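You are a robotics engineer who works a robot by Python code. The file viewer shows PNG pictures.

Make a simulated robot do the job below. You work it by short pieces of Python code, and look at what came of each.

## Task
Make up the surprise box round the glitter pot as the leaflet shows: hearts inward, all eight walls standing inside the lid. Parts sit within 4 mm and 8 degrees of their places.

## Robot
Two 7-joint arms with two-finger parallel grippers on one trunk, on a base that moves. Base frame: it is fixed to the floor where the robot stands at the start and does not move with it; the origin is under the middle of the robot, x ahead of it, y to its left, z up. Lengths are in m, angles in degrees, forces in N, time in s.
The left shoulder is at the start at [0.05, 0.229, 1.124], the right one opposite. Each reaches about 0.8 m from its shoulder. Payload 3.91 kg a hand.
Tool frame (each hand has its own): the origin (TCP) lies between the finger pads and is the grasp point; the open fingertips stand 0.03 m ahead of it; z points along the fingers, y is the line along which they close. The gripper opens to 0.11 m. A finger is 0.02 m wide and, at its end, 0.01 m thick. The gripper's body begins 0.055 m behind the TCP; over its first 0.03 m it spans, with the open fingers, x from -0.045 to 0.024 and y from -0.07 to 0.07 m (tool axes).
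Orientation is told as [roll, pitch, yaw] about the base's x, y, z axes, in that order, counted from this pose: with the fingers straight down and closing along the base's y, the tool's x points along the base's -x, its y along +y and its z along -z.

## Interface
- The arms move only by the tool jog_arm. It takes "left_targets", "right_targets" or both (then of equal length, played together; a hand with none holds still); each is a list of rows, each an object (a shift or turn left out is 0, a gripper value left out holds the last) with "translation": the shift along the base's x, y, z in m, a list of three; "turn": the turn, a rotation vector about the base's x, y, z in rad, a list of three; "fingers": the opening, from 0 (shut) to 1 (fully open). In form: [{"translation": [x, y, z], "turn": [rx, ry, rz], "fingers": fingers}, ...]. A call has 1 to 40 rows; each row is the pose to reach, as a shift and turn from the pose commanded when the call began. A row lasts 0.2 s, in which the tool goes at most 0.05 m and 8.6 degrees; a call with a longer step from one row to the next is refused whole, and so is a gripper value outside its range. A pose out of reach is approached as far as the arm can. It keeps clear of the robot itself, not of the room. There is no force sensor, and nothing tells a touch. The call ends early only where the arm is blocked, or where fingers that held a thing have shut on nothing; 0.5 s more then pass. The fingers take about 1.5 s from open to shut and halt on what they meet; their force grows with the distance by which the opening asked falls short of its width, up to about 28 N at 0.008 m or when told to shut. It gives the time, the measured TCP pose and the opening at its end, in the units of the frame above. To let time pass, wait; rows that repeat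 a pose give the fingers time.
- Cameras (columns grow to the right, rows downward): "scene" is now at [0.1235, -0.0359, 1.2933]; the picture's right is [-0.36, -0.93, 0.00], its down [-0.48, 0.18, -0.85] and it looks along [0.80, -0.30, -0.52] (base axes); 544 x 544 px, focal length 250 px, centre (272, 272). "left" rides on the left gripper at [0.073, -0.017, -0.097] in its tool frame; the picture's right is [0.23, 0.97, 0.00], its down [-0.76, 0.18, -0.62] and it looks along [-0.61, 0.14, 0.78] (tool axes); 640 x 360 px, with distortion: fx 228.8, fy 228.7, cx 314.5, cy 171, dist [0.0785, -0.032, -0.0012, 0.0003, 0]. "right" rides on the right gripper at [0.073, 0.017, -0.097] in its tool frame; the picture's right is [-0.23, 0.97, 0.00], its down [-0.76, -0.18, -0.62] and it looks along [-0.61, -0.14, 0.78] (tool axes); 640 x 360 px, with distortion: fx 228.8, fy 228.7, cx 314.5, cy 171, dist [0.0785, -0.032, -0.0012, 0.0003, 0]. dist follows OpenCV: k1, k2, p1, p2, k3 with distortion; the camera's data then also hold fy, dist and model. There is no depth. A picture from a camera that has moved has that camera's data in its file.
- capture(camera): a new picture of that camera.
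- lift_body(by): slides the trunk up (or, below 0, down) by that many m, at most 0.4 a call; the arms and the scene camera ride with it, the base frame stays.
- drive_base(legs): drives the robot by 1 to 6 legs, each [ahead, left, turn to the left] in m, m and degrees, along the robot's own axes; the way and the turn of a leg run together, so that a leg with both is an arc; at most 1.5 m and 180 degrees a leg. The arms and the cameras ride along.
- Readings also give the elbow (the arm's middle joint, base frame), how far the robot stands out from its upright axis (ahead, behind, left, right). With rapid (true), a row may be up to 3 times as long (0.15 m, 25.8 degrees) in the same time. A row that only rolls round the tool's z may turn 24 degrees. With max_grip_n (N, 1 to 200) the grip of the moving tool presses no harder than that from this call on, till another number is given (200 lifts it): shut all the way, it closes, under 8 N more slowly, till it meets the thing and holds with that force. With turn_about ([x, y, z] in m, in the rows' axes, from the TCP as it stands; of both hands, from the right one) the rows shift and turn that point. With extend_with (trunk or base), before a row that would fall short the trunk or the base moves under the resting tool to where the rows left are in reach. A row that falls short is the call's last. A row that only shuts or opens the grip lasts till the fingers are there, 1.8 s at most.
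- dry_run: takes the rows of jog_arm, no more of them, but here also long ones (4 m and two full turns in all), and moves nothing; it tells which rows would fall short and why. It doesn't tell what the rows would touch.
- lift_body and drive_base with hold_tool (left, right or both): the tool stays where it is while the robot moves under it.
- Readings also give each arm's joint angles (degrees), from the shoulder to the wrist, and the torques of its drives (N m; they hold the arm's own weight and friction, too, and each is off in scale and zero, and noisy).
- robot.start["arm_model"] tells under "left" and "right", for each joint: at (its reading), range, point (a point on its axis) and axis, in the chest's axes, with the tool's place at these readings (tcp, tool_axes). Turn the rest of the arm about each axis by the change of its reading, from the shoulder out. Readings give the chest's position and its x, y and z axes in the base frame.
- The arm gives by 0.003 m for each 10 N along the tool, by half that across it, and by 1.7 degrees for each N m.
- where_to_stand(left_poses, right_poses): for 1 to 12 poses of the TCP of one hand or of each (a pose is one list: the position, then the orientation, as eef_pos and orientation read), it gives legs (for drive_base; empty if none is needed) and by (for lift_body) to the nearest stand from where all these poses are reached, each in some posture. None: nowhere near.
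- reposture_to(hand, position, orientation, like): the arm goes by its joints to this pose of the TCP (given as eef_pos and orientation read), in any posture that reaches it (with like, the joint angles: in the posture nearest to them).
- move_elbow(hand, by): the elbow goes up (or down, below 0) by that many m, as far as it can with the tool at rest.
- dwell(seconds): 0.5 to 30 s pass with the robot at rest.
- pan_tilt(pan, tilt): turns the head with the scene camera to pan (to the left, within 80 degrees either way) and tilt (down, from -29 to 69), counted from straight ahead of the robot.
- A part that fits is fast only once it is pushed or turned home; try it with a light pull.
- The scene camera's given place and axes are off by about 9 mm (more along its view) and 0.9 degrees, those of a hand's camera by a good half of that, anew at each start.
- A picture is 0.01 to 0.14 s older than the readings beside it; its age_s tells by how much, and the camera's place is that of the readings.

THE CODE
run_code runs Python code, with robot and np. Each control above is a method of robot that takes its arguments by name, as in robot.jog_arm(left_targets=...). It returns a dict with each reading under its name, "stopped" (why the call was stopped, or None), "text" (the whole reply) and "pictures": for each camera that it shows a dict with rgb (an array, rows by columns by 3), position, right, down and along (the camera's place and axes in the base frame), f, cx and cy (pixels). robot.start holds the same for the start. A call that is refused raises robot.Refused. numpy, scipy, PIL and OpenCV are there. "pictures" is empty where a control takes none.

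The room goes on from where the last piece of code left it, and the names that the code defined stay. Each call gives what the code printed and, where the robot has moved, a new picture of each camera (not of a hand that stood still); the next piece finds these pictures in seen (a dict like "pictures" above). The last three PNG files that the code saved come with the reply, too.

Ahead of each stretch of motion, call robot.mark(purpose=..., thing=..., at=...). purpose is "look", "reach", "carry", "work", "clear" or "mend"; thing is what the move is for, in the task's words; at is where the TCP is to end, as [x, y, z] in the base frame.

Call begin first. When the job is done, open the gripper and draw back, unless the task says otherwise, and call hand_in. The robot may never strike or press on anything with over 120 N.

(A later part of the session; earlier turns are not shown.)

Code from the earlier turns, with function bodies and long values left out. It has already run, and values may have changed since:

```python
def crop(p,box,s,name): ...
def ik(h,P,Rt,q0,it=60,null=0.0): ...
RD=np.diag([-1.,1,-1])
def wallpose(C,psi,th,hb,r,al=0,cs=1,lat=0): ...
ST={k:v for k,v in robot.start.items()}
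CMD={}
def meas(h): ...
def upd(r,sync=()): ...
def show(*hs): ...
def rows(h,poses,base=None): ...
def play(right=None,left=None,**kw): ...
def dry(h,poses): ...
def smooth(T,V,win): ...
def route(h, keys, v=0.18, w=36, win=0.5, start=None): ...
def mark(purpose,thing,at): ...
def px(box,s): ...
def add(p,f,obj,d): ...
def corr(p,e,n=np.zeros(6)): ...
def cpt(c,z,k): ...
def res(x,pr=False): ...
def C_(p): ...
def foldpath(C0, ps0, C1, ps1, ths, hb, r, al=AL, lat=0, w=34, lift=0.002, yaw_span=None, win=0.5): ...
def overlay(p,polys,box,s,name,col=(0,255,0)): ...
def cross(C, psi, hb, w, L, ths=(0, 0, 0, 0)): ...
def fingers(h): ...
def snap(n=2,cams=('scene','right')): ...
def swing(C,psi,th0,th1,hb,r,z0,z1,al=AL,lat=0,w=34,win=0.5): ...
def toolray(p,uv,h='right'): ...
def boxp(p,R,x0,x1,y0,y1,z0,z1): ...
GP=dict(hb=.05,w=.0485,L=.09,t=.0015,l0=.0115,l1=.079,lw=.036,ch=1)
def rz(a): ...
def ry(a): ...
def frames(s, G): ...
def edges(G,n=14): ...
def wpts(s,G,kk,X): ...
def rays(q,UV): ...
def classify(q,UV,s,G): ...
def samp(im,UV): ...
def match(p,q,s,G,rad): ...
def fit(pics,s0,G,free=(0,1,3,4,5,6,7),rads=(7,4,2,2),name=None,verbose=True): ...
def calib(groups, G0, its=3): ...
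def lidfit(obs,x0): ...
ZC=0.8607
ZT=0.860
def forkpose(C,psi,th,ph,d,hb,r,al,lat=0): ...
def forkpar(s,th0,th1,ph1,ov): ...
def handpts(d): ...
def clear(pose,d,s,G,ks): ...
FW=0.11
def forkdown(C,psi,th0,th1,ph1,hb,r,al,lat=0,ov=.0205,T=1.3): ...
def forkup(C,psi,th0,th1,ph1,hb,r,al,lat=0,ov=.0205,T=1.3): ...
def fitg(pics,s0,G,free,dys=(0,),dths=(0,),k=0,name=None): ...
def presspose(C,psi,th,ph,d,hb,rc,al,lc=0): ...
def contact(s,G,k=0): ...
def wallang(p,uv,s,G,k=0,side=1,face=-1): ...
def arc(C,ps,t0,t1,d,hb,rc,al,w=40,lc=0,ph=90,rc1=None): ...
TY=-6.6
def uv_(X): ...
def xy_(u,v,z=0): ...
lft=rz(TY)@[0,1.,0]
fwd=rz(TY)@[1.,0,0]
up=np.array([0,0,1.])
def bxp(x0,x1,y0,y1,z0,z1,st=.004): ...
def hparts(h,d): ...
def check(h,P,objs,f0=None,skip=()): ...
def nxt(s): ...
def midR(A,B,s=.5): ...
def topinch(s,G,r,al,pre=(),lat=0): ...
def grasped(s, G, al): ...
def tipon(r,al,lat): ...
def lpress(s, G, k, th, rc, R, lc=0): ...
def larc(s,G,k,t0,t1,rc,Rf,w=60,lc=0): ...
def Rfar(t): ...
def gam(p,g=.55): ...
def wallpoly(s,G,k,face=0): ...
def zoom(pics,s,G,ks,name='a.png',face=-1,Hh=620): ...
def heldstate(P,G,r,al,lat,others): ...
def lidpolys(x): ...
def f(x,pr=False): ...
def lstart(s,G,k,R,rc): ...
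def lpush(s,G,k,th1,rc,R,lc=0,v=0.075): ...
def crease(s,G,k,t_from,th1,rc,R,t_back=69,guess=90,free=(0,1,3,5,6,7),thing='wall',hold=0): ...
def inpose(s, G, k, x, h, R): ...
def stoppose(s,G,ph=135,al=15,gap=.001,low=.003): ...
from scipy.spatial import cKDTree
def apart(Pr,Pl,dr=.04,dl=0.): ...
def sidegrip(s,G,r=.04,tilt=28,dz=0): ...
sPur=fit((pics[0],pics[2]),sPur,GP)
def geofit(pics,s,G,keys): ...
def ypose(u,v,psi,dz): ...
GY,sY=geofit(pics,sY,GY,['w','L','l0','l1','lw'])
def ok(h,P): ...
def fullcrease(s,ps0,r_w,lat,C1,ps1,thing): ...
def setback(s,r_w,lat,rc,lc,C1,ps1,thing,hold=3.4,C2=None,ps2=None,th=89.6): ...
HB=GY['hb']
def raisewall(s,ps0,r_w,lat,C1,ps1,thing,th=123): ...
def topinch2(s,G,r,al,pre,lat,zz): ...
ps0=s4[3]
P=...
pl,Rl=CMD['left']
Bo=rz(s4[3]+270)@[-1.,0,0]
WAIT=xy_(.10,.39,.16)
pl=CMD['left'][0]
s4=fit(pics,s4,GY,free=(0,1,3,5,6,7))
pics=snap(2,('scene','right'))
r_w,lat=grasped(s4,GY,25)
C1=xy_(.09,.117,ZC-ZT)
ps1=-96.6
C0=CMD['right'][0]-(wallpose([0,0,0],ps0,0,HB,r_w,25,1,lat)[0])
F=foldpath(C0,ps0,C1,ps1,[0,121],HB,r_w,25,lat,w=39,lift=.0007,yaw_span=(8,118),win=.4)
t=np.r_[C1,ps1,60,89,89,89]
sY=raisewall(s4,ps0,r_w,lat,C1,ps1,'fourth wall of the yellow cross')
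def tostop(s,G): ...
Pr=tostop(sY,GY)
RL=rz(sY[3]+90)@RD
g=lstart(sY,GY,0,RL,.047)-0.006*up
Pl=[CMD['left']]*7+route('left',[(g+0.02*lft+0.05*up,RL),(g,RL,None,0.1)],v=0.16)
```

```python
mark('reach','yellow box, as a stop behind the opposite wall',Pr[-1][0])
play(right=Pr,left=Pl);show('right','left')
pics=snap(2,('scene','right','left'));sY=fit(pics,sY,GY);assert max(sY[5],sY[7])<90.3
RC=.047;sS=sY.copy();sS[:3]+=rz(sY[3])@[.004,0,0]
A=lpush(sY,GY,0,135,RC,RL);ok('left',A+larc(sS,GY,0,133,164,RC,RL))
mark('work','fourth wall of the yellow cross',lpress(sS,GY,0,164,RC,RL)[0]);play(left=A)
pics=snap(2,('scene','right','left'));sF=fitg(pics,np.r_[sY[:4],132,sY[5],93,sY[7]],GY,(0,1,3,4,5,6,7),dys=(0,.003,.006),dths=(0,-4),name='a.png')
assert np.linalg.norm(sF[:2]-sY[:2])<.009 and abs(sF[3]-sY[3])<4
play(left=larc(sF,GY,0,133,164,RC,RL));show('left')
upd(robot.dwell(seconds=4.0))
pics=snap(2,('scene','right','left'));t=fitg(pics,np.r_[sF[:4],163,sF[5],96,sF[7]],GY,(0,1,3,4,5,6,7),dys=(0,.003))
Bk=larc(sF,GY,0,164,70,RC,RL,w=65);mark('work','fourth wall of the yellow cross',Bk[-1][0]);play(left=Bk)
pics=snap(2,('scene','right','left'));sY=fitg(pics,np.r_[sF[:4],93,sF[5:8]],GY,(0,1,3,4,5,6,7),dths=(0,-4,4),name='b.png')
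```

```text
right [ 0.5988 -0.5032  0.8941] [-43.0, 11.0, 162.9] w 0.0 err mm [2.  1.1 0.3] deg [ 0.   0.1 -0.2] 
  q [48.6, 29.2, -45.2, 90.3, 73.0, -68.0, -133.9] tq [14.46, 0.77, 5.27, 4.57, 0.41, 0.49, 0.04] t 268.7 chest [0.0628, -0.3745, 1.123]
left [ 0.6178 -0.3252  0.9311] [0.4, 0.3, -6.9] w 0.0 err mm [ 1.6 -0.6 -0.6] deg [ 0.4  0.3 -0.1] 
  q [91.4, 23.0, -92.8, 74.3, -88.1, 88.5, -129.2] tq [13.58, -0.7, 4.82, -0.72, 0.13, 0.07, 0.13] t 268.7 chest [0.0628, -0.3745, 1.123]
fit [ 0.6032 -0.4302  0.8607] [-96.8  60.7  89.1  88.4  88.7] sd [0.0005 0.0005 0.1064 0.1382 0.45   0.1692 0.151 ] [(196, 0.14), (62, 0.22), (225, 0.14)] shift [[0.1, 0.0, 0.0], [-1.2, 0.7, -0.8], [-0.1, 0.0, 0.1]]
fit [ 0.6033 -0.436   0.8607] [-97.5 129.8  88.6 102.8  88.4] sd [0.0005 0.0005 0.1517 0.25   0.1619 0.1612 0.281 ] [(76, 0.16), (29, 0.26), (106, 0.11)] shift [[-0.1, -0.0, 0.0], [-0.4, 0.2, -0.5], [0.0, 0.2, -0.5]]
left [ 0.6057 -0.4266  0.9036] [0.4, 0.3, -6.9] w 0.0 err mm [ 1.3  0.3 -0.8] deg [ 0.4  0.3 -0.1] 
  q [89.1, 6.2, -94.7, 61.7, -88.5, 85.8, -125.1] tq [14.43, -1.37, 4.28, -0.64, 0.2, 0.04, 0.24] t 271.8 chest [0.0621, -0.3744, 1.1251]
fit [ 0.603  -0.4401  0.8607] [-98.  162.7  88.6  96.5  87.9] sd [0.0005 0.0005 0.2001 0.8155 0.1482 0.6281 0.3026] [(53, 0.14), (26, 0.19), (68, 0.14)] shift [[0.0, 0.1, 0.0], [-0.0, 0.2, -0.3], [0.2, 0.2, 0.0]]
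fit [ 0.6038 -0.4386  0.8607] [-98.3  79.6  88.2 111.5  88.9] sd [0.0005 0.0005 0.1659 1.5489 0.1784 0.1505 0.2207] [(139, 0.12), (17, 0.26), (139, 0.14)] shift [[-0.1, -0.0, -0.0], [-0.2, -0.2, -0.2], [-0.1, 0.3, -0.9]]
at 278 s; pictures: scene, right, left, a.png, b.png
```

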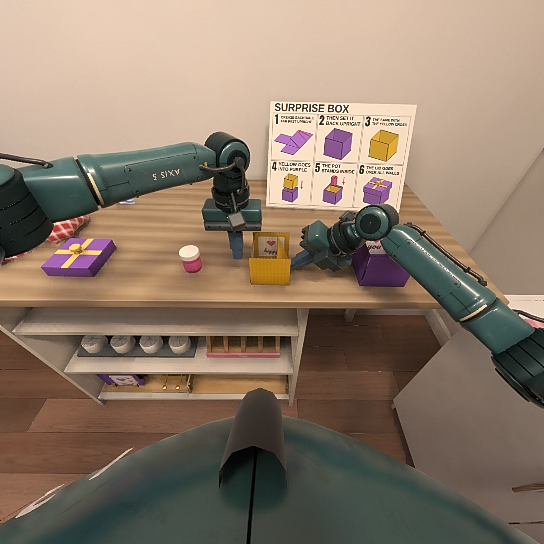

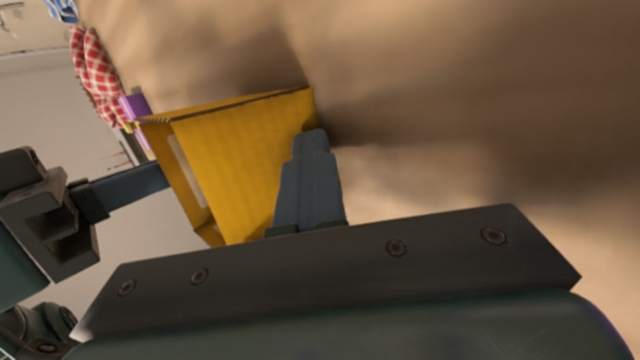

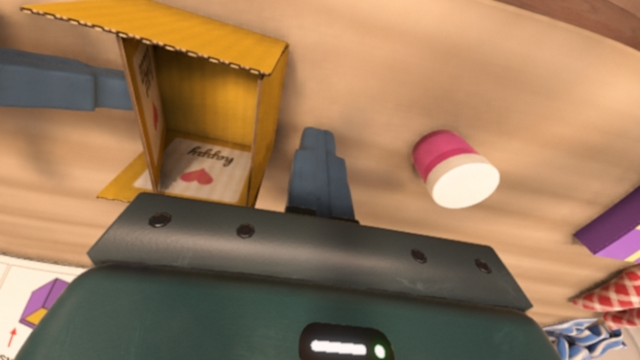

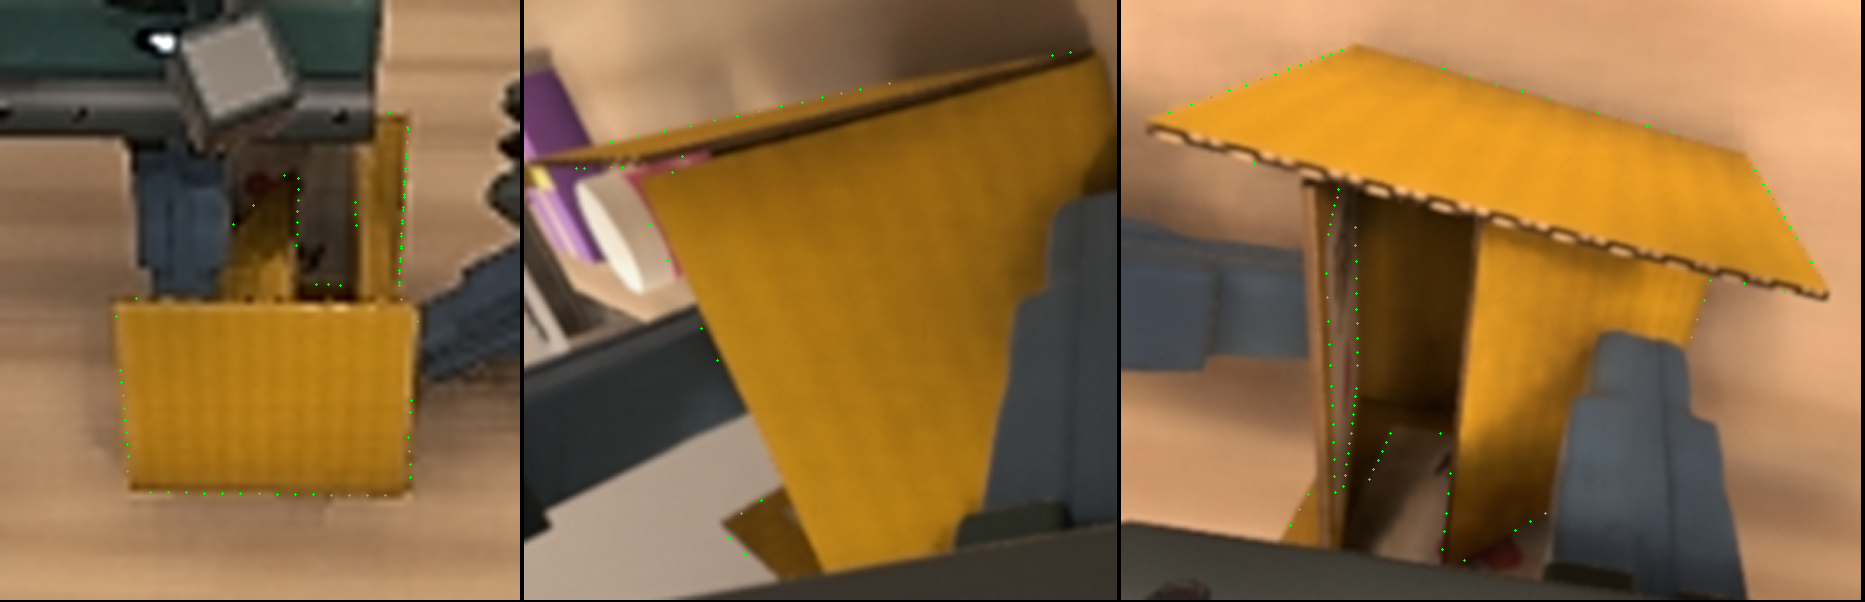

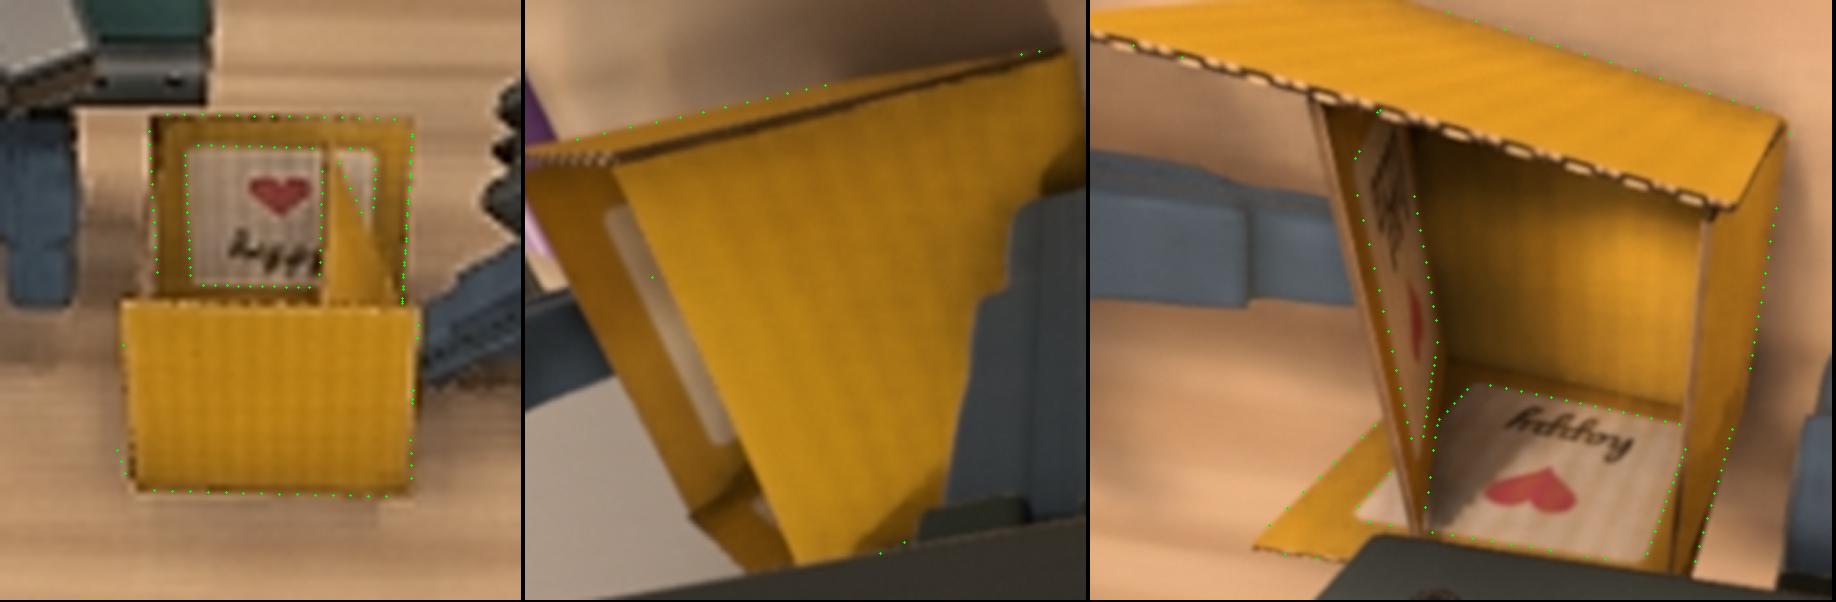

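```python
pr,Rr=CMD['right'];B=rz(sY[3])
Rn=wallpose([0,0,0],sY[3],108,0,0,15,1)[1]
Pr=route('right',[(pr+B@[.010,0,.004],Rr,0.0,.03),(pr+B@[.016,0,.04],Rr,0.0),(pr+B@[.05,0,.125],Rn,0.3)],v=.14,win=.4);check('right',Pr,[(sPur,GP)]);ok('right',Pr);apart(Pr,[CMD['left']])
mark('clear','yellow box',Pr[-1][0]);play(right=Pr)
pics=snap(2,('scene','right','left'));bestn=-1
for a in(88,92,96):
    for b in(88,92,96,100):
        t=fit(pics,np.r_[sY[:4],a,88.5,b,88.5],GY,verbose=False);n=sum(len(match(p,C_(p),t,GY,1.0)[0]) for p in pics)
        if n>bestn:bestn,tb=n,t
sY=fit(pics,tb,GY,rads=(2,2),name='a.png');fit(pics[:2],sPur,GP);
```

```text
9 rows {'f+:tab': (4.2, 0), 'f-:tab': (10.9, 0), 'body:o0w0': (16.2, 2), 'body:o0w1': (19.5, 1)}
hands apart 0.079 4
fit [ 0.6039 -0.4383  0.8607] [-98.3  93.8  88.8  93.8  89. ] sd [0.0005 0.0005 0.135  0.2989 0.2107 0.1566 0.2233] [(137, 0.19), (111, 0.1), (144, 0.12)] shift [[0.0, -0.0, -0.1], [-0.2, 0.0, -0.4], [0.1, 0.5, -0.9]]
fit [ 0.5779 -0.6903  0.8607] [-97.5  89.7  87.5  89.5  89.7] sd [0.0006 0.0006 0.1381 0.196  0.1734 0.3386 0.2295] [(159, 0.1), (138, 0.1)] shift [[0.1, -0.1, -0.1], [0.0, -0.1, 0.2]]
at 280 s; pictures: scene, right, a.png
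```

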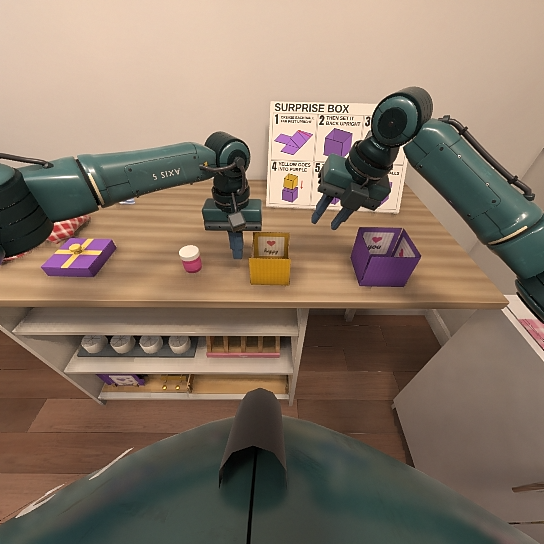

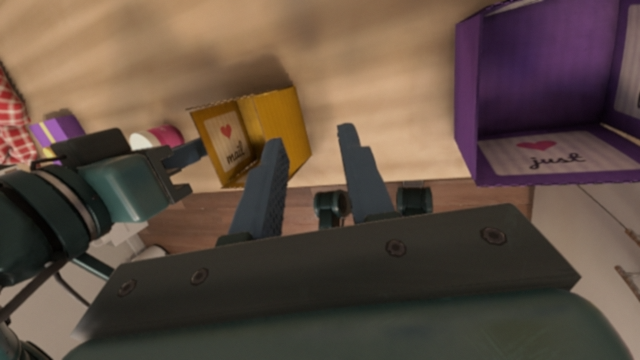

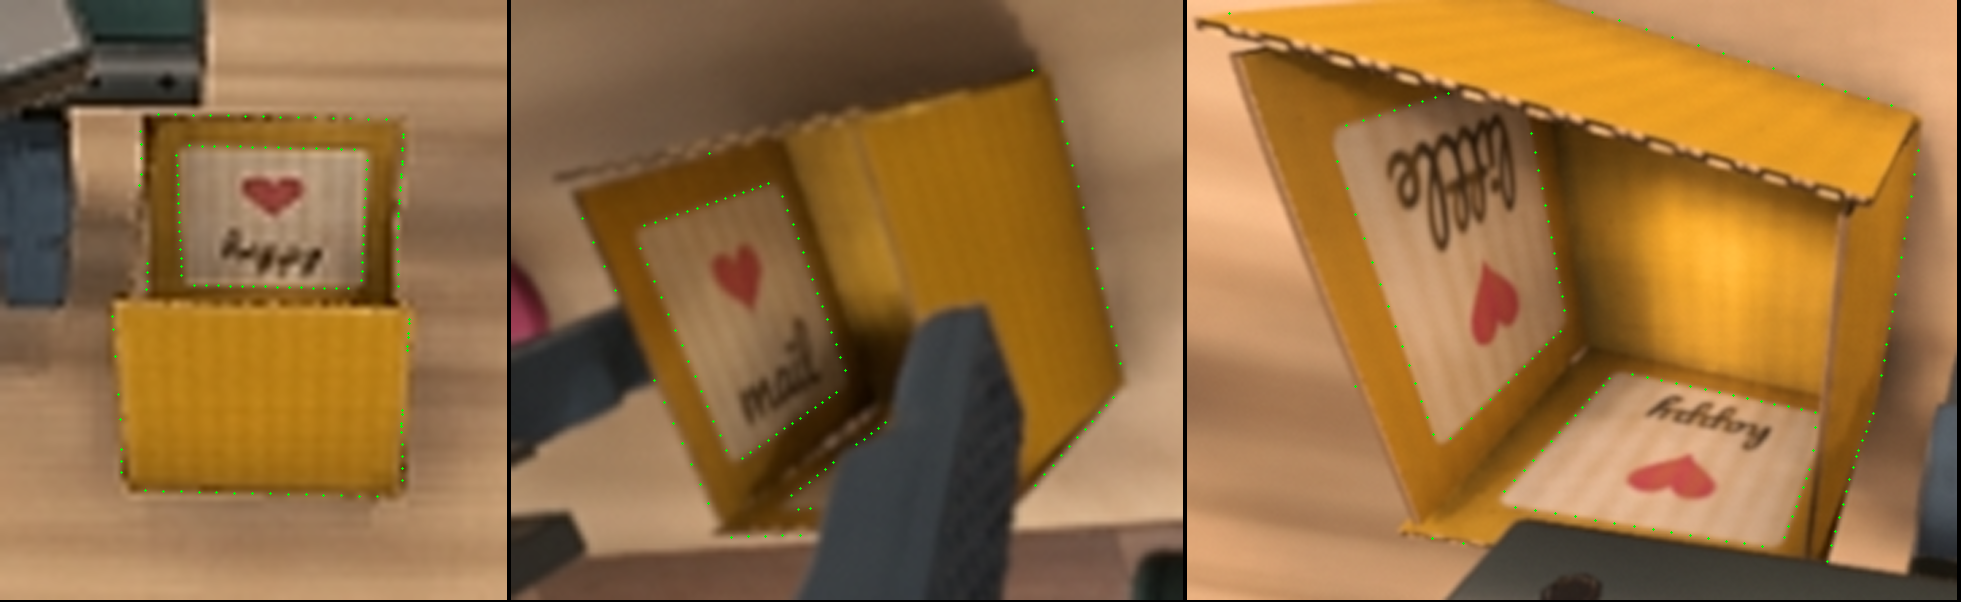

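```python
def twohand(s,gam=9,all_=42,alr=0,latl=-.016,latr=.016,ovl=.017,ovr=.014):
    C,psi=s[:3],s[3];B=rz(psi);L=GY['L']
    Rl=wallpose(C,psi,90+gam,0,0,all_,-1)[1];Rr=wallpose(C,psi,90-gam,0,0,alr,1)[1]
    Kl=C+B@(np.array([-HB,0,0])+ry(90+gam)@[-(L-ovl),latl,0]);Kr=C+B@(np.array([HB,0,0])+ry(90-gam)@[-(L-ovr),latr,0])
    return (Kr-Rr@[0,0,.03],Rr),(Kl-Rl@[.01,0,.03],Rl)
for all_ in(35,42,48):
  for alr in(0,-8):
    a,b=twohand(sY,9,all_,alr);print(all_,alr,end=' ');apart([a],[b],.02,.02)
sIn=np.r_[sPur[:2],ZC+.0015,sPur[3],99,89,99,89]
a,b=twohand(sIn);check('right',[a],[(sPur,GP),(sIn,GY)],.006/FW,skip=[(1,2)]);check('left',[b],[(sPur,GP),(sIn,GY)],.006/FW,skip=[(1,0)])
rb=uv_([*ST['chest position'][:2],0]);print(rb)
for st in([-.36,0.0],):
    ch=xy_(st[0],st[1],1.125-ZT)
    for s in(sY,sIn):
      for dz in(0,.11):
        for h,P in zip(('right','left'),twohand(s)):
            q,e,m=ik(h,rz(-TY)@(P[0]+dz*up-ch),rz(-TY)@P[1],ST[h+'_joint angles'],60,.05);print(h,dz,q.round(0),round(e,4),round(m))
```

```text
35 0 hands apart 0.003 0
35 -8 hands apart 0.004 0
42 0 hands apart 0.005 0
42 -8 hands apart 0.016 0
48 0 hands apart 0.014 0
48 -8 hands apart 0.023 0
1 rows {'f+:o0w2': (1.9, 0), 'f+:o1w3': (17.6, 0), 'f-:o0w2': (19.3, 0), 'f-:o1w3': (16.8, 0)}
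1 rows {'f+:o0w0': (0.0, 0), 'f+:o0w1': (8.2, 0), 'f+:o1w1': (7.6, 0), 'f-:o0w0': (18.3, 0), 'f-:o0w1': (5.9, 0), 'f-:o1w1': (5.3, 0)}
[-0.4527  0.1087 -0.86  ]
right 0 [  92.   -7.  -89.   64.   89. -100. -107.] 0.0 15
left 0 [ 102.   39. -110.  135. -134.   87.  -84.] 0.0 9
right 0.11 [ 106.   -9.  -89.   58.  102. -105. -111.] 0.0 10
left 0.11 [ 117.   41. -100.  133. -112.   89.  -93.] 0.0 11
right 0 [  91.   37.  -88.   98.   87. -100. -118.] 0.0 15
left 0 [ 106.  -12. -108.   95. -115.   87.  -74.] 0.0 11
right 0.11 [ 110.   35.  -94.   93.  102. -104. -121.] 0.0 11
left 0.11 [ 121.  -10. -101.   93. -101.   88.  -82.] 0.0 13
at 280 s; pictures: none, as the robot has not moved
```

```python
def twohand(s,gl=12,gr_=9,all_=48,alr=-4,latl=-.006,latr=.025,ovl=.016,ovr=.013):
    C,psi=s[:3],s[3];B=rz(psi);L=GY['L']
    Rl=wallpose(C,psi,90+gl,0,0,all_,-1)[1];Rr=wallpose(C,psi,90-gr_,0,0,alr,1)[1]
    Kl=C+B@(np.array([-HB,0,0])+ry(90+gl)@[-(L-ovl),latl,0]);Kr=C+B@(np.array([HB,0,0])+ry(90-gr_)@[-(L-ovr),latr,0])
    return (Kr-Rr@[0,0,.03],Rr),(Kl-Rl@[.01,0,.03],Rl)
for all_ in(42,48,54):
  for alr in(0,-5):
    print(all_,alr);a,b=twohand(sIn,all_=all_,alr=alr,gr_=10);apart([a],[b],.01,.01);check('left',[b],[(sPur,GP),(sIn,GY)],.006/FW,skip=[(1,0)])
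check('right',[a],[(sPur,GP),(sIn,GY)],.006/FW,skip=[(1,2)])
for st in([-.37,0.0,1.125],[-.37,0.0,1.17]):
    ch=xy_(st[0],st[1],st[2]-ZT)
    for s in(sY,sIn):
      for dz in(0,.11):
        for h,P in zip(('right','left'),twohand(s,all_=50)):
            q,e,m=ik(h,rz(-TY)@(P[0]+dz*up-ch),rz(-TY)@P[1],ST[h+'_joint angles'],60,.05);print(h,dz,q.round(0),round(e,4),round(m))
```

```text
42 0
hands apart 0.005 0
1 rows {'f+:o0w0': (4.1, 0), 'f+:o0w1': (15.7, 0), 'f+:o1w1': (15.2, 0), 'f-:o0w1': (12.8, 0), 'f-:o1w1': (12.2, 0)}
42 -5
hands apart 0.01 0
1 rows {'f+:o0w0': (4.1, 0), 'f+:o0w1': (15.7, 0), 'f+:o1w1': (15.2, 0), 'f-:o0w1': (12.8, 0), 'f-:o1w1': (12.2, 0)}
48 0
hands apart 0.014 0
1 rows {'f+:o0w0': (3.7, 0), 'f+:o0w1': (10.3, 0), 'f+:o1w1': (11.0, 0), 'f-:o0w1': (7.0, 0), 'f-:o1w1': (7.7, 0)}
48 -5
hands apart 0.02 0
1 rows {'f+:o0w0': (3.7, 0), 'f+:o0w1': (10.3, 0), 'f+:o1w1': (11.0, 0), 'f-:o0w1': (7.0, 0), 'f-:o1w1': (7.7, 0)}
54 0
hands apart 0.023 0
1 rows {'f+:o0w0': (3.4, 0), 'f+:o0w1': (4.9, 0), 'f+:o1w1': (6.8, 0), 'f-:o0w1': (1.3, 0), 'f-:o1w1': (3.2, 0)}
54 -5
hands apart 0.026 0
1 rows {'f+:o0w0': (3.4, 0), 'f+:o0w1': (4.9, 0), 'f+:o1w1': (6.8, 0), 'f-:o0w1': (1.3, 0), 'f-:o1w1': (3.2, 0)}
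1 rows {'f+:o0w2': (3.4, 0), 'f+:o0w3': (10.7, 0), 'f+:o1w3': (7.9, 0), 'f-:o0w3': (10.4, 0), 'f-:o1w3': (6.2, 0)}
right 0 [  91.  -11.  -87.   53.   89. -102. -115.] 0.0 12
left 0 [ 102.   36. -115.  134. -144.   89.  -81.] 0.0 10
right 0.11 [ 105.  -13.  -88.   45.  100. -109. -118.] 0.0 6
left 0.11 [ 117.   39. -104.  134. -123.   89.  -91.] 0.0 10
right 0 [  92.   33.  -89.   89.   90. -102. -123.] 0.0 13
left 0 [ 105.  -15. -111.   93. -122.   89.  -73.] 0.0 8
right 0.11 [ 110.   31.  -96.   84.  104. -106. -126.] 0.0 9
left 0.11 [ 120.  -12. -104.   93. -108.   89.  -81.] 0.0 11
right 0 [  85.  -11.  -87.   53.   84. -100. -115.] 0.0 12
left 0 [  95.   34. -118.  131. -152.   88.  -78.] 0.0 12
right 0.11 [  99.  -12.  -87.   50.   96. -106. -116.] 0.0 9
left 0.11 [ 111.   38. -109.  135. -131.   89.  -86.] 0.0 9
right 0 [  85.   33.  -88.   89.   84.  -99. -123.] 0.0 16
left 0 [  98.  -16. -114.   91. -128.   89.  -72.] 0.0 7
right 0.11 [ 103.   32.  -93.   87.   99. -104. -124.] 0.0 11
left 0.11 [ 115.  -14. -107.   94. -114.   89.  -77.] 0.0 9
at 280 s; pictures: none, as the robot has not moved
```

```python
def rimgrip(s,k,th,al=40,lat=-.008,ovl=.016):
    psi=s[3]+90*k;R=wallpose(s[:3],psi,th,0,0,al,-1)[1]
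    K=s[:3]+rz(psi)@(np.array([-HB,0,0])+ry(th)@[-(GY['L']-ovl),lat,0]);return K-R@[.01,0,.03],R
for k in(1,3):
    P=rimgrip(sY,k,90);print(k,uv_(P[0]),(rz(-TY)@P[1]).T.round(2).tolist())
def twohand(s,th=102,**kw): return rimgrip(s,1,th,**kw),rimgrip(s,3,th,**kw)
def rimgrip2(s,k,th,al=40,lat=.008,ovl=.016):
    psi=s[3]+90*k;R=wallpose(s[:3],psi,th,0,0,-al,1)[1]
    K=s[:3]+rz(psi)@(np.array([-HB,0,0])+ry(th)@[-(GY['L']-ovl),lat,0]);return K-R@[.01,0,.03],R
def twohand(s,th=102,**kw): return rimgrip2(s,3,th,**kw),rimgrip2(s,1,th,**kw)
sIn=np.r_[sPur[:2],ZC+.0015,sPur[3],89.5,102,89.5,102]
a,b=twohand(sIn);print((rz(-TY)@a[1]).T.round(2).tolist(),(rz(-TY)@b[1]).T.round(2).tolist());apart([a],[b],.01,.01)
check('right',[a],[(sPur,GP),(sIn,GY)],.006/FW,skip=[(1,3)]);check('left',[b],[(sPur,GP),(sIn,GY)],.006/FW,skip=[(1,1)])
for st in([-.4527,.1087,1.125],[-.37,0.0,1.125]):
    ch=xy_(st[0],st[1],st[2]-ZT)
    for s in(sY,sIn):
      for dz in(0,.11):
        for h,P in zip(('right','left'),twohand(s)):
            q0=np.array(ST[h+'_joint angles']);q0[6]+=90
            q,e,m=ik(h,rz(-TY)@(P[0]+dz*up-ch),rz(-TY)@P[1],q0,60,.05);print(h,dz,q.round(0),round(e,4),round(m))
```

```text
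1 [0.0481 0.0894 0.0944] [[-0.02, -0.77, -0.64], [-1.0, 0.03, -0.0], [0.02, 0.64, -0.77]]
3 [0.1375 0.126  0.0944] [[0.02, 0.77, -0.64], [1.0, -0.03, -0.0], [-0.02, -0.64, -0.77]]
[[0.12, -0.77, -0.63], [-0.98, 0.02, -0.21], [0.17, 0.64, -0.75]] [[-0.12, 0.77, -0.63], [0.98, -0.02, -0.21], [-0.17, -0.64, -0.75]]
hands apart 0.02 0
1 rows {'f+:o0w2': (11.0, 0), 'f+:o1w2': (11.6, 0), 'f-:o0w2': (13.8, 0), 'f-:o0w3': (4.2, 0), 'f-:o1w2': (14.5, 0)}
1 rows {'f+:o0w0': (10.5, 0), 'f+:o1w0': (11.6, 0), 'f-:o0w0': (13.3, 0), 'f-:o0w1': (7.2, 0), 'f-:o1w0': (14.5, 0)}
right 0 [ 63.  22. -52.  80.  79. -74. -48.] 0.0 41
left 0 [  64.   18.  -49.   73.  -88.   90. -172.] 0.2135 0
right 0.11 [ 76.  21. -51.  78.  86. -81. -42.] 0.0 34
left 0.11 [  73.   14.  -41.   71.  -88.  101. -172.] 0.1792 0
right 0 [ 59.  46. -42.  72.  97. -85. -77.] 0.0 30
left 0 [  81.  -23.  -62.   20.  -84.   74. -172.] 0.2593 0
right 0.11 [ 74.  46. -45.  70. 101. -93. -70.] 0.0 22
left 0.11 [  94.  -23.  -57.   14.  -80.   82. -172.] 0.2543 0
right 0 [ 62.  14. -60.  93.  68. -71. -26.] 0.0 37
left 0 [  46.   35.  -32.  100.  -86.   99. -172.] 0.1952 0
right 0.11 [ 76.  12. -57.  91.  77. -78. -21.] 0.0 35
left 0.11 [  56.   24.  -19.   98.  -85.  115. -172.] 0.14 0
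right 0 [ 50.  49. -41. 103.  91. -76. -53.] 0.0 39
left 0 [  69.    8.  -66.   83.  -89.   73. -172.] 0.1232 0
right 0.11 [ 66.  48. -42. 101.  99. -85. -45.] 0.0 30
left 0.11 [  76.    3.  -54.   81.  -88.   86. -172.] 0.0953 0
at 280 s; pictures: none, as the robot has not moved
```

```python
def rimgrip3(s,k,th,al=45,lat=.008,ovl=.016):
    psi=s[3]+90*k;R=wallpose(s[:3],psi,th,0,0,-al,-1)[1]
    K=s[:3]+rz(psi)@(np.array([-HB,0,0])+ry(th)@[-(GY['L']-ovl),lat,0]);return K-R@[-.01,0,.03],R
def twohand(s,th=102,thl=None): return rimgrip2(s,3,th),rimgrip3(s,1,th if thl is None else thl)
a,b=twohand(sIn);print((rz(-TY)@b[1]).T.round(2).tolist());apart([a],[b],.01,.01)
for n1,Q1 in hparts('right',.01).items():
    print(n1,{n2:round(cKDTree(a[0]+Q1@a[1].T).query(b[0]+Q2@b[1].T)[0].min()*1000) for n2,Q2 in hparts('left',.01).items()})
check('left',[b],[(sPur,GP),(sIn,GY)],.006/FW,skip=[(1,1)])
for st in([-.4527,.1087,1.125],[-.37,0.0,1.125]):
    ch=xy_(st[0],st[1],st[2]-ZT)
    for s in(sY,sIn):
      for dz in(0,.11):
            h='left';P=twohand(s)[1];q0=np.array(ST[h+'_joint angles']);q0[6]+=90
            q,e,m=ik(h,rz(-TY)@(P[0]+dz*up-ch),rz(-TY)@P[1],q0,60,.05);print(h,dz,q.round(0),round(e,4),round(m))
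```

```text
[[0.13, -0.71, 0.69], [-0.98, 0.02, 0.21], [-0.16, -0.7, -0.69]]
hands apart 0.02 0
f+ {'f+': 36, 'f-': 15, 'body': 67, 'cam': 97}
f- {'f+': 60, 'f-': 36, 'body': 62, 'cam': 91}
body {'f+': 59, 'f-': 65, 'body': 66, 'cam': 57}
cam {'f+': 123, 'f-': 123, 'body': 169, 'cam': 168}
1 rows {'f+:o0w0': (9.3, 0), 'f+:o0w1': (6.9, 0), 'f+:o1w0': (11.2, 0), 'f-:o0w0': (6.3, 0), 'f-:o1w0': (8.1, 0)}
left 0 [ 77.  27. -76.  74. -63.  71. -47.] 0.0 44
left 0.11 [ 88.  27. -74.  73. -58.  78. -40.] 0.0 37
left 0 [ 82. -20. -77.  28. -67.  67. -48.] 0.0 3
left 0.11 [ 94. -21. -74.  25. -62.  74. -43.] 0.0 2
left 0 [ 73.  53. -75. 100. -59.  70. -48.] 0.0 44
left 0.11 [ 86.  52. -72.  99. -52.  78. -39.] 0.0 37
left 0 [ 76.  14. -78.  85. -77.  59. -23.] 0.0 37
left 0.11 [ 88.  13. -75.  84. -69.  65. -18.] 0.0 36
at 280 s; pictures: none, as the robot has not moved
```

```python
RL=rz(sY[3]+90)@RD
Pl=route('left',[(*inpose(sY,GY,0,-.022,.098,RL),0.0),(*inpose(sY,GY,0,.01,.098,RL),0.0),(*inpose(sY,GY,0,HB,.096,RL),.25),(*inpose(sY,GY,0,HB,.068,RL),.4,.06)],v=.1,win=.3);check('left',Pl,[(sY,GY)])
a,b=twohand(sY,89)
Pr=route('right',[(xy_(.06,-.02,.175),a[1],.22)],w=39);check('right',Pr,[(sPur,GP),(sY,GY)]);ok('right',Pr);assert apart(Pr,Pl,.03,.07)>.02
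mark('work','fourth wall of the yellow cross',Pl[-1][0]);pl=Pl[-1][0]
play(right=Pr,left=Pl);play(left=[(pl,RL,d/FW) for d in(.051,.058,.063,.0675)]);show('left')
pics=snap(2,('scene','left','right'));sY=fitg(pics,np.r_[sY[:4],90,89,90,89],GY,(0,1,3,4,5,6,7),dths=(0,-1.5))
```

```text
10 rows {'f+:o0w0': (5.9, 9), 'f-:o0w0': (16.8, 0), 'f-:o0w2': (6.0, 9)}
15 rows {}
hands apart 0.039 7
left [ 0.6057 -0.4371  0.9585] [0.1, 0.0, -8.2] w 0.0678 err mm [ 1.8  1.2 -0.2] deg [ 0.1 -0.   0.1] 
  q [93.6, 4.4, -91.9, 59.8, -86.0, 90.6, -126.6] tq [14.65, -0.83, 4.34, -1.14, 0.2, 0.21, 0.23] t 284.8 chest [0.0622, -0.3744, 1.1252]
fit [ 0.6032 -0.4382  0.8607] [-98.3  88.9  88.8  89.5  89.2] sd [0.0005 0.0005 0.135  0.1686 0.1918 0.1755 0.1887] [(108, 0.12), (198, 0.14), (85, 0.22)] shift [[-0.2, 0.1, 0.0], [-0.4, 1.4, -0.6], [0.8, 0.4, -0.3]]
at 285 s; pictures: scene, right, left
```

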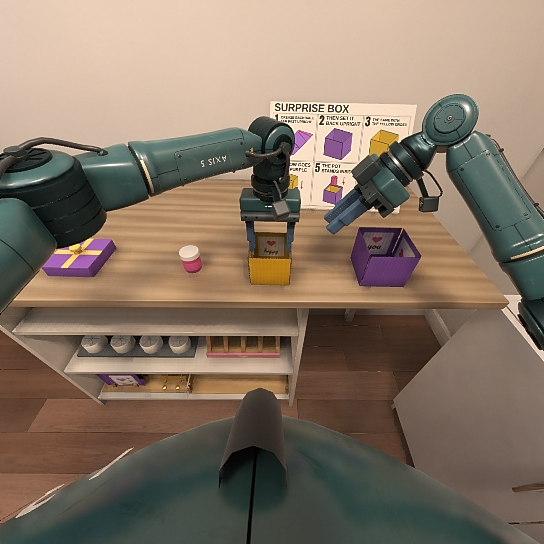

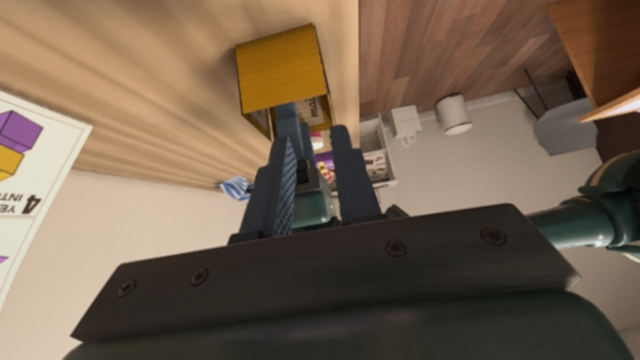

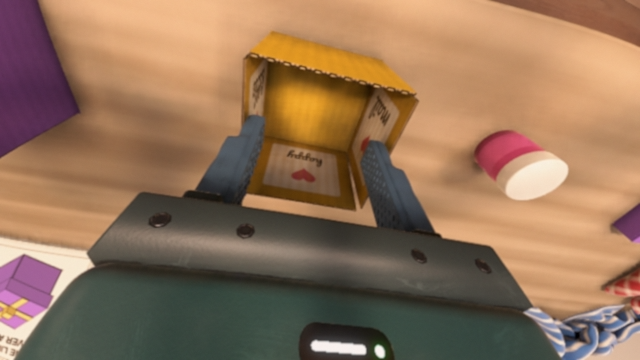

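```python
CMD['left']=(CMD['left'][0]+[.001,.0005,0],CMD['left'][1]);pl=CMD['left'][0]
rb=uv_([*ST['chest position'][:2],0]);mv=np.array([-.36,0.0])-rb[:2];mvw=mv[0]*fwd+mv[1]*lft
a,b=twohand(sY,89)
Pl=[(pl,RL,.058/FW)]+route('left',[(pl+0.05*up,RL,.058/FW),(b[0]+0.06*up+0.025*lft-mvw,b[1],.2)],v=.18,w=39,win=.4,start=(pl,RL,.058/FW));check('left',Pl[2:],[(sY,GY)]);ok('left',Pl)
Pr=[CMD['right']]*9+route('right',[(a[0]+0.06*up-0.025*lft-mvw,a[1],.2)],v=.14);assert apart(Pr,Pl,.03,.06)>.02
mark('reach','yellow box',a[0]);play(right=Pr,left=Pl)
upd(robot.drive_base(legs=[[float(mv[0]),float(mv[1]),0]]),['right','left']);show('right','left');print(uv_([*ST['chest position'][:2],0]))
pics=snap(3,('scene','left','right'));sY=fit(pics,sY,GY,name='a.png');sPur=fit(pics,sPur,GP)
```

```text
15 rows {}
hands apart 0.047 18
right [ 0.6467 -0.4865  1.0132] [1.3, -40.0, 80.3] w 0.0213 err mm [0. 0. 0.] deg [0. 0. 0.] 
  q [65.6, 9.4, -46.7, 84.1, 77.6, -87.3, -26.3] tq [15.47, -0.99, 4.84, 3.74, 0.4, 0.48, 0.04] t 291.0 chest [0.143, -0.4911, 1.1245]
left [ 0.5634 -0.3837  1.0122] [-1.2, 45.2, 80.7] w 0.0222 err mm [0. 0. 0.] deg [0. 0. 0.] 
  q [83.0, 64.8, -77.2, 114.1, -58.2, 64.3, -49.0] tq [9.32, -0.2, 5.29, -0.85, 0.58, -0.36, 0.18] t 291.0 chest [0.143, -0.4911, 1.1245]
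[-0.359   0.0022 -0.86  ]
fit [ 0.6046 -0.4386  0.8607] [-98.3  88.9  89.   89.3  88.7] sd [0.0005 0.0005 0.1216 0.2425 0.179  0.201  0.1364] [(172, 0.11), (188, 0.15), (144, 0.2)] shift [[0.0, -0.3, 0.0], [0.7, 0.6, 0.3], [-0.6, 0.8, -0.5]]
fit [ 0.5778 -0.6899  0.8607] [-97.7  89.7  87.   89.5  90.2] sd [0.0012 0.0011 0.3315 0.4899 0.6835 0.3359 0.509 ] [(162, 0.11)] shift [[-0.0, -0.0, -0.0], [0.0, 0.0, 0.0], [0.0, 0.0, 0.0]]
at 291 s; pictures: scene, right, left
```

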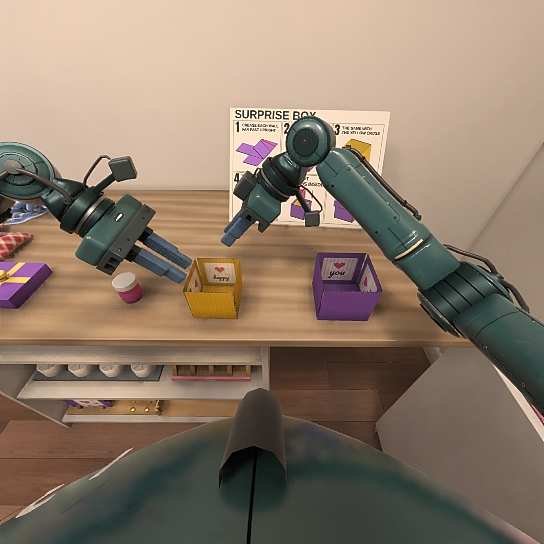

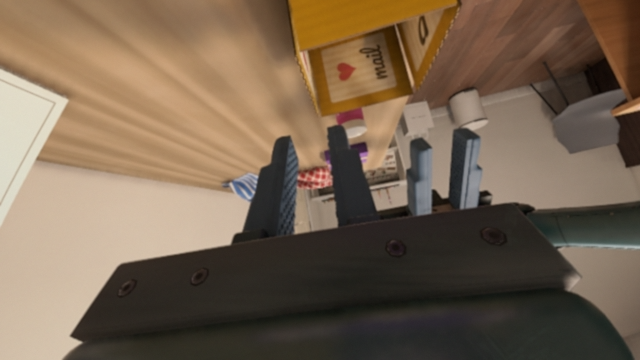

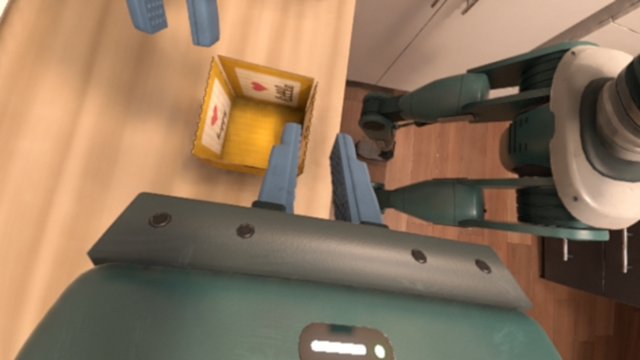

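```python
sPur=np.r_[.5777,-.6900,ZC,-97.65,89.7,87.5,89.5,89.8]
a,b=twohand(sY,89)
Pr=route('right',[(a[0]+0.025*up,a[1],.2),(*a,.16,.06)],v=.1,win=.4);Pl=route('left',[(b[0]+0.025*up,b[1],.2),(*b,.16,.06)],v=.1,win=.4)
check('right',Pr,[(sY,GY),(sPur,GP)]);check('left',Pl,[(sY,GY)]);print(robot.dry_run(right_targets=rows('right',Pr[-3:]),left_targets=rows('left',Pl[-3:]))['text'])
play(right=Pr,left=Pl);show('right','left')
pics=snap(3,('scene','left','right'));sY2=fit(pics,sY,GY,name='b.png')
for h,k in(('right',3),('left',1)):
    O,Rw=frames(sY2,GY)[k];print(h,Rw.T@(meas(h)[0]-O),Rw.T@(CMD[h][0]-O))
```

```text
7 rows {'f+:o0w2': (15.6, 6), 'f+:o0w3': (8.4, 6), 'f-:o0w2': (19.4, 6), 'f-:o0w3': (7.5, 6)}
7 rows {'f+:o0w0': (17.2, 6), 'f+:o0w1': (8.0, 6), 'f-:o0w0': (12.8, 6), 'f-:o0w1': (8.0, 6)}
every row is in reach
right [ 0.6461 -0.4665  0.9542] [1.4, -39.9, 80.9] w 0.0184 err mm [-0.9 -1.9 -0.2] deg [-0.1  0.1  0.1] 
  q [60.2, 7.7, -50.2, 82.3, 73.6, -81.7, -29.5] tq [15.39, -1.74, 4.82, 4.05, 0.44, 0.45, 0.04] t 293.3 chest [0.1432, -0.4912, 1.1245]
left [ 0.5624 -0.4104  0.9544] [-1.8, 45.1, 80.2] w 0.0193 err mm [-0.2 -0.3  1.1] deg [-0.2 -0.3 -0.2] 
  q [76.6, 61.2, -80.7, 114.7, -65.3, 56.3, -49.4] tq [8.73, 0.43, 5.36, -0.11, 0.67, -0.33, 0.13] t 293.3 chest [0.1432, -0.4912, 1.1245]
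fit [ 0.6045 -0.4391  0.8607] [-98.3  88.9  88.8  89.4  88.9] sd [0.0004 0.0004 0.1013 0.2196 0.1458 0.1711 0.1378] [(101, 0.12), (182, 0.11), (100, 0.2)] shift [[0.2, -0.3, 0.0], [0.9, 0.7, 0.3], [-0.6, 1.4, -0.5]]
right [-0.0935  0.0211  0.0009] [-0.0937  0.019   0.0002]
left [-0.0937  0.0223  0.0001] [-0.0926  0.0227  0.0003]
at 293 s; pictures: scene, right, left
```

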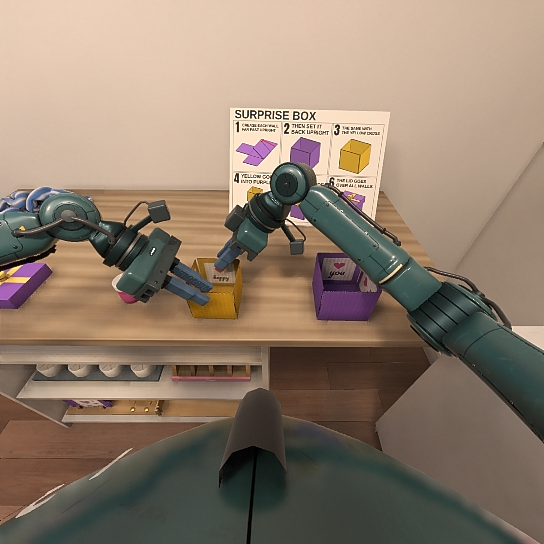

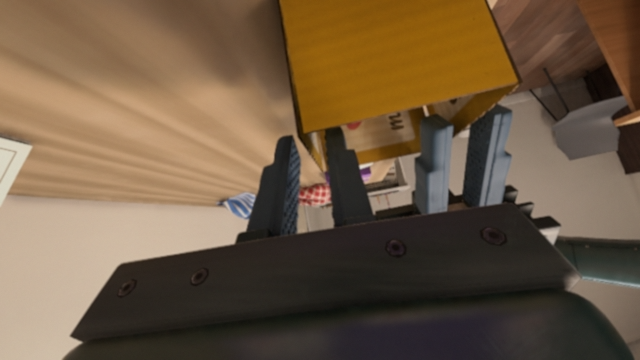

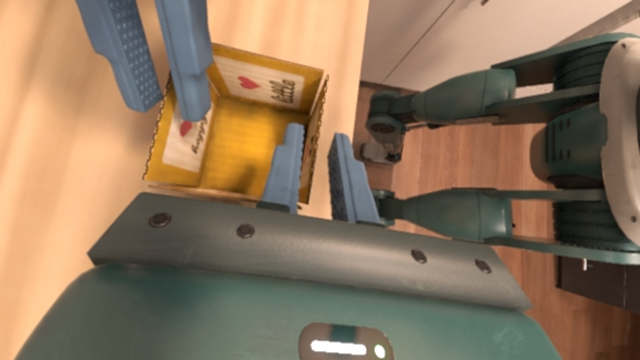

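```python
def carry(keys,v=.12,win=.5):
    # keys: [x,y,z,psi,th_right,th_left]
    K=np.array(keys,float);T=np.r_[0,np.cumsum(np.maximum(np.linalg.norm(np.diff(K[:,:3],axis=0),axis=1)/v,.1))];V=smooth(T,K,win)
    PP=[twohand(x[:4],x[4],x[5]) for x in V];return [p[0] for p in PP],[p[1] for p in PP],V
K0=np.r_[sY[:4],89,89];K1=np.r_[sY[:3]+.11*up,sY[3],101,99];K2=np.r_[sPur[:3]+.104*up,sPur[3],101,99]
Pr,Pl,V=carry([K0,K1,K2]);txt=robot.dry_run(right_targets=rows('right',Pr),left_targets=rows('left',Pl))['text'];print(txt);assert 'every' in txt
mark('carry','yellow box',twohand(sIn,101,99)[0][0])
play(right=[(*CMD['right'],0.0)],left=[(*CMD['left'],0.0)],max_grip_n=9);show('right','left')
play(right=Pr,left=Pl);show('right','left')
pics=snap(3,('scene','left','right'));sH=fit(pics,np.r_[K2[:4],89,99,89.4,101,0,0],GY,free=range(10),name='a.png');sP2=fit(pics,sPur,GP);print(rz(-TY)@(sH[:3]-sP2[:3]),sH[3]-sP2[3])
```

```text
every row is in reach
right [ 0.6457 -0.4661  0.9544] [1.3, -39.9, 80.9] w 0.0004 err mm [-1.3 -1.5  0. ] deg [-0.1  0.   0.1] 
  q [60.1, 7.7, -50.2, 82.5, 73.4, -81.7, -29.3] tq [14.51, -3.13, 4.28, 4.56, 0.58, 0.58, 0.11] t 295.3 chest [0.1432, -0.4912, 1.1245]
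left [ 0.5623 -0.41    0.9544] [-1.7, 45.2, 80.4] w 0.0004 err mm [-0.3  0.1  1.1] deg [-0.2 -0.2 -0.1] 
  q [76.6, 61.3, -80.7, 114.7, -65.3, 56.3, -49.3] tq [9.45, -0.11, 5.51, -0.07, 0.63, -0.43, 0.15] t 295.3 chest [0.1432, -0.4912, 1.1245]
right [ 0.5997 -0.7128  1.0564] [-13.8, -39.2, 91.5] w 0.0004 err mm [-1.4  0.1 -0.3] deg [0.1 0.3 0.3] 
  q [57.4, 40.9, -27.7, 102.9, 92.1, -95.3, -42.8] tq [13.48, 1.92, 4.38, 2.45, 0.64, 0.47, 0.03] t 299.3 chest [0.1429, -0.4932, 1.1232]
left [ 0.5496 -0.6628  1.0571] [12.7, 44.3, 91.4] w 0.0004 err mm [-1.7  1.3  1. ] deg [-0.   0.1  0.1] 
  q [94.1, 15.4, -83.1, 89.9, -64.7, 57.0, -17.5] tq [13.16, -1.56, 6.11, -1.53, 0.42, -0.68, 0.06] t 299.3 chest [0.1429, -0.4932, 1.1232]
fit [ 0.577  -0.6882  0.9647] [-97.6  88.7 100.   89.5 100.7   0.2  -0.4] sd [0.0005 0.0005 0.0005 0.1775 0.2773 0.2078 0.314  0.2579 0.2087 0.2064] [(80, 0.2), (83, 0.12), (58, 0.2)] shift [[-0.3, 0.0, 0.0], [1.1, 0.3, 0.5], [-1.3, 0.1, -0.2]]
fit [ 0.5775 -0.6898  0.8607] [-98.   89.7  87.9  89.5  88. ] sd [0.0012 0.0011 0.5038 0.7681 0.9715 0.6762 0.9188] [(66, 0.11), (13, 0.16)] shift [[-0.0, 0.1, 0.0], [-0.0, -0.0, -0.0], [0.0, 0.0, 0.0]]
[-0.0006  0.0016  0.104 ] 0.37839545913844574
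at 299 s; pictures: scene, right, left
```

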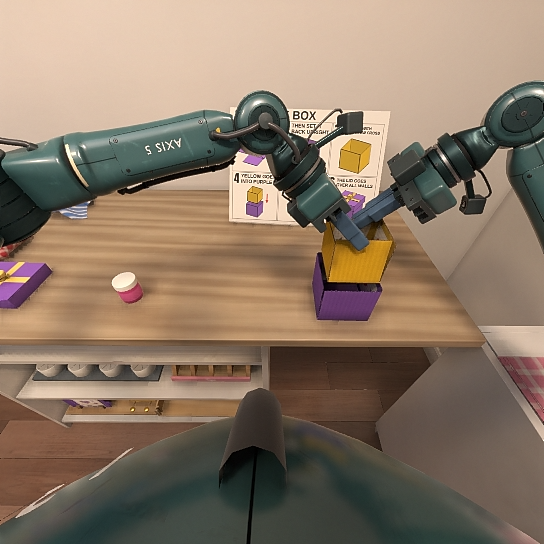

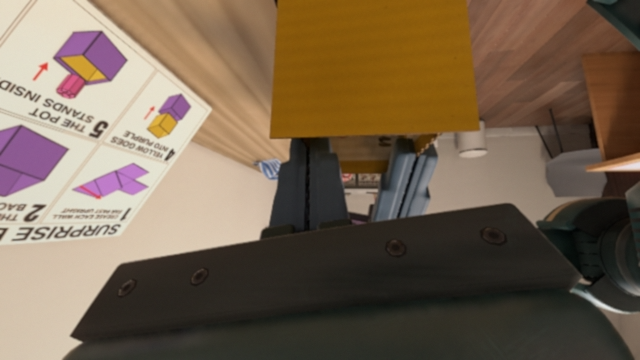

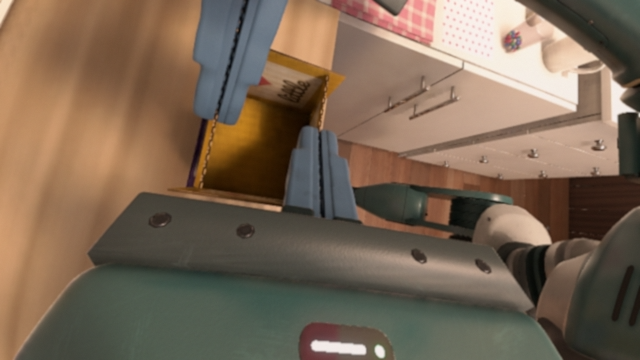

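```python
dc=0.0007*fwd-0.0014*lft
K3=K2.copy();K3[:3]+=dc-0.01*up;K4=K2.copy();K4[:3]+=dc-0.074*up
Pr,Pl,V=carry([K2,K3,K4],v=.07,win=.4);play(right=Pr,left=Pl);show('right','left')
pics=snap(3,('scene','left','right'));sH=fit(pics,np.r_[K4[:4],89,99.5,89.4,101,0,0],GY,free=(0,1,2,3,4,5,6,7));sP2=fit(pics,sPur,GP);print(rz(-TY)@(sH[:3]-sP2[:3]),sH[3]-sP2[3])
crop(pics[1],(150,20,400,230),4,'b.png')
```

```text
right [ 0.601  -0.715   0.9823] [-13.9, -39.2, 91.5] w 0.0004 err mm [-0.6 -0.6 -0.4] deg [0.1 0.3 0.3] 
  q [46.5, 42.8, -28.5, 104.4, 87.9, -88.0, -49.4] tq [12.07, 2.57, 4.72, 3.67, 0.89, 0.57, 0.06] t 301.4 chest [0.1429, -0.4933, 1.1232]
left [ 0.5515 -0.6655  0.9822] [12.7, 44.3, 91.4] w 0.0004 err mm [-0.3  0.1  0.1] deg [-0.   0.1  0.1] 
  q [86.9, 15.5, -87.5, 90.7, -70.0, 51.1, -20.4] tq [12.93, -2.39, 5.74, -1.33, 0.34, -0.91, -0.05] t 301.4 chest [0.1429, -0.4933, 1.1232]
fit [ 0.579  -0.6926  0.8897] [-97.6  88.4  99.6  89.5 101.8   0.    0. ] sd [0.0005 0.0005 0.0005 0.2295 0.331  0.2251 0.2841 0.3967] [(63, 0.18), (69, 0.13), (32, 0.25)] shift [[0.2, -0.2, -0.2], [0.8, 0.3, 0.3], [-0.8, -0.2, 0.2]]
fit [ 0.5785 -0.69    0.8607] [-97.9  90.4  88.2  89.5  89.5] sd [0.0006 0.0005 0.2802 0.7697 0.4004 0.8515 0.4086] [(53, 0.09), (31, 0.3), (18, 0.24)] shift [[-0.0, -0.2, 0.1], [1.3, 0.5, 0.5], [-1.3, 0.2, -0.1]]
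[ 0.0007 -0.0025  0.029 ] 0.3657700442391132
at 301 s; pictures: scene, right, left, b.png
```

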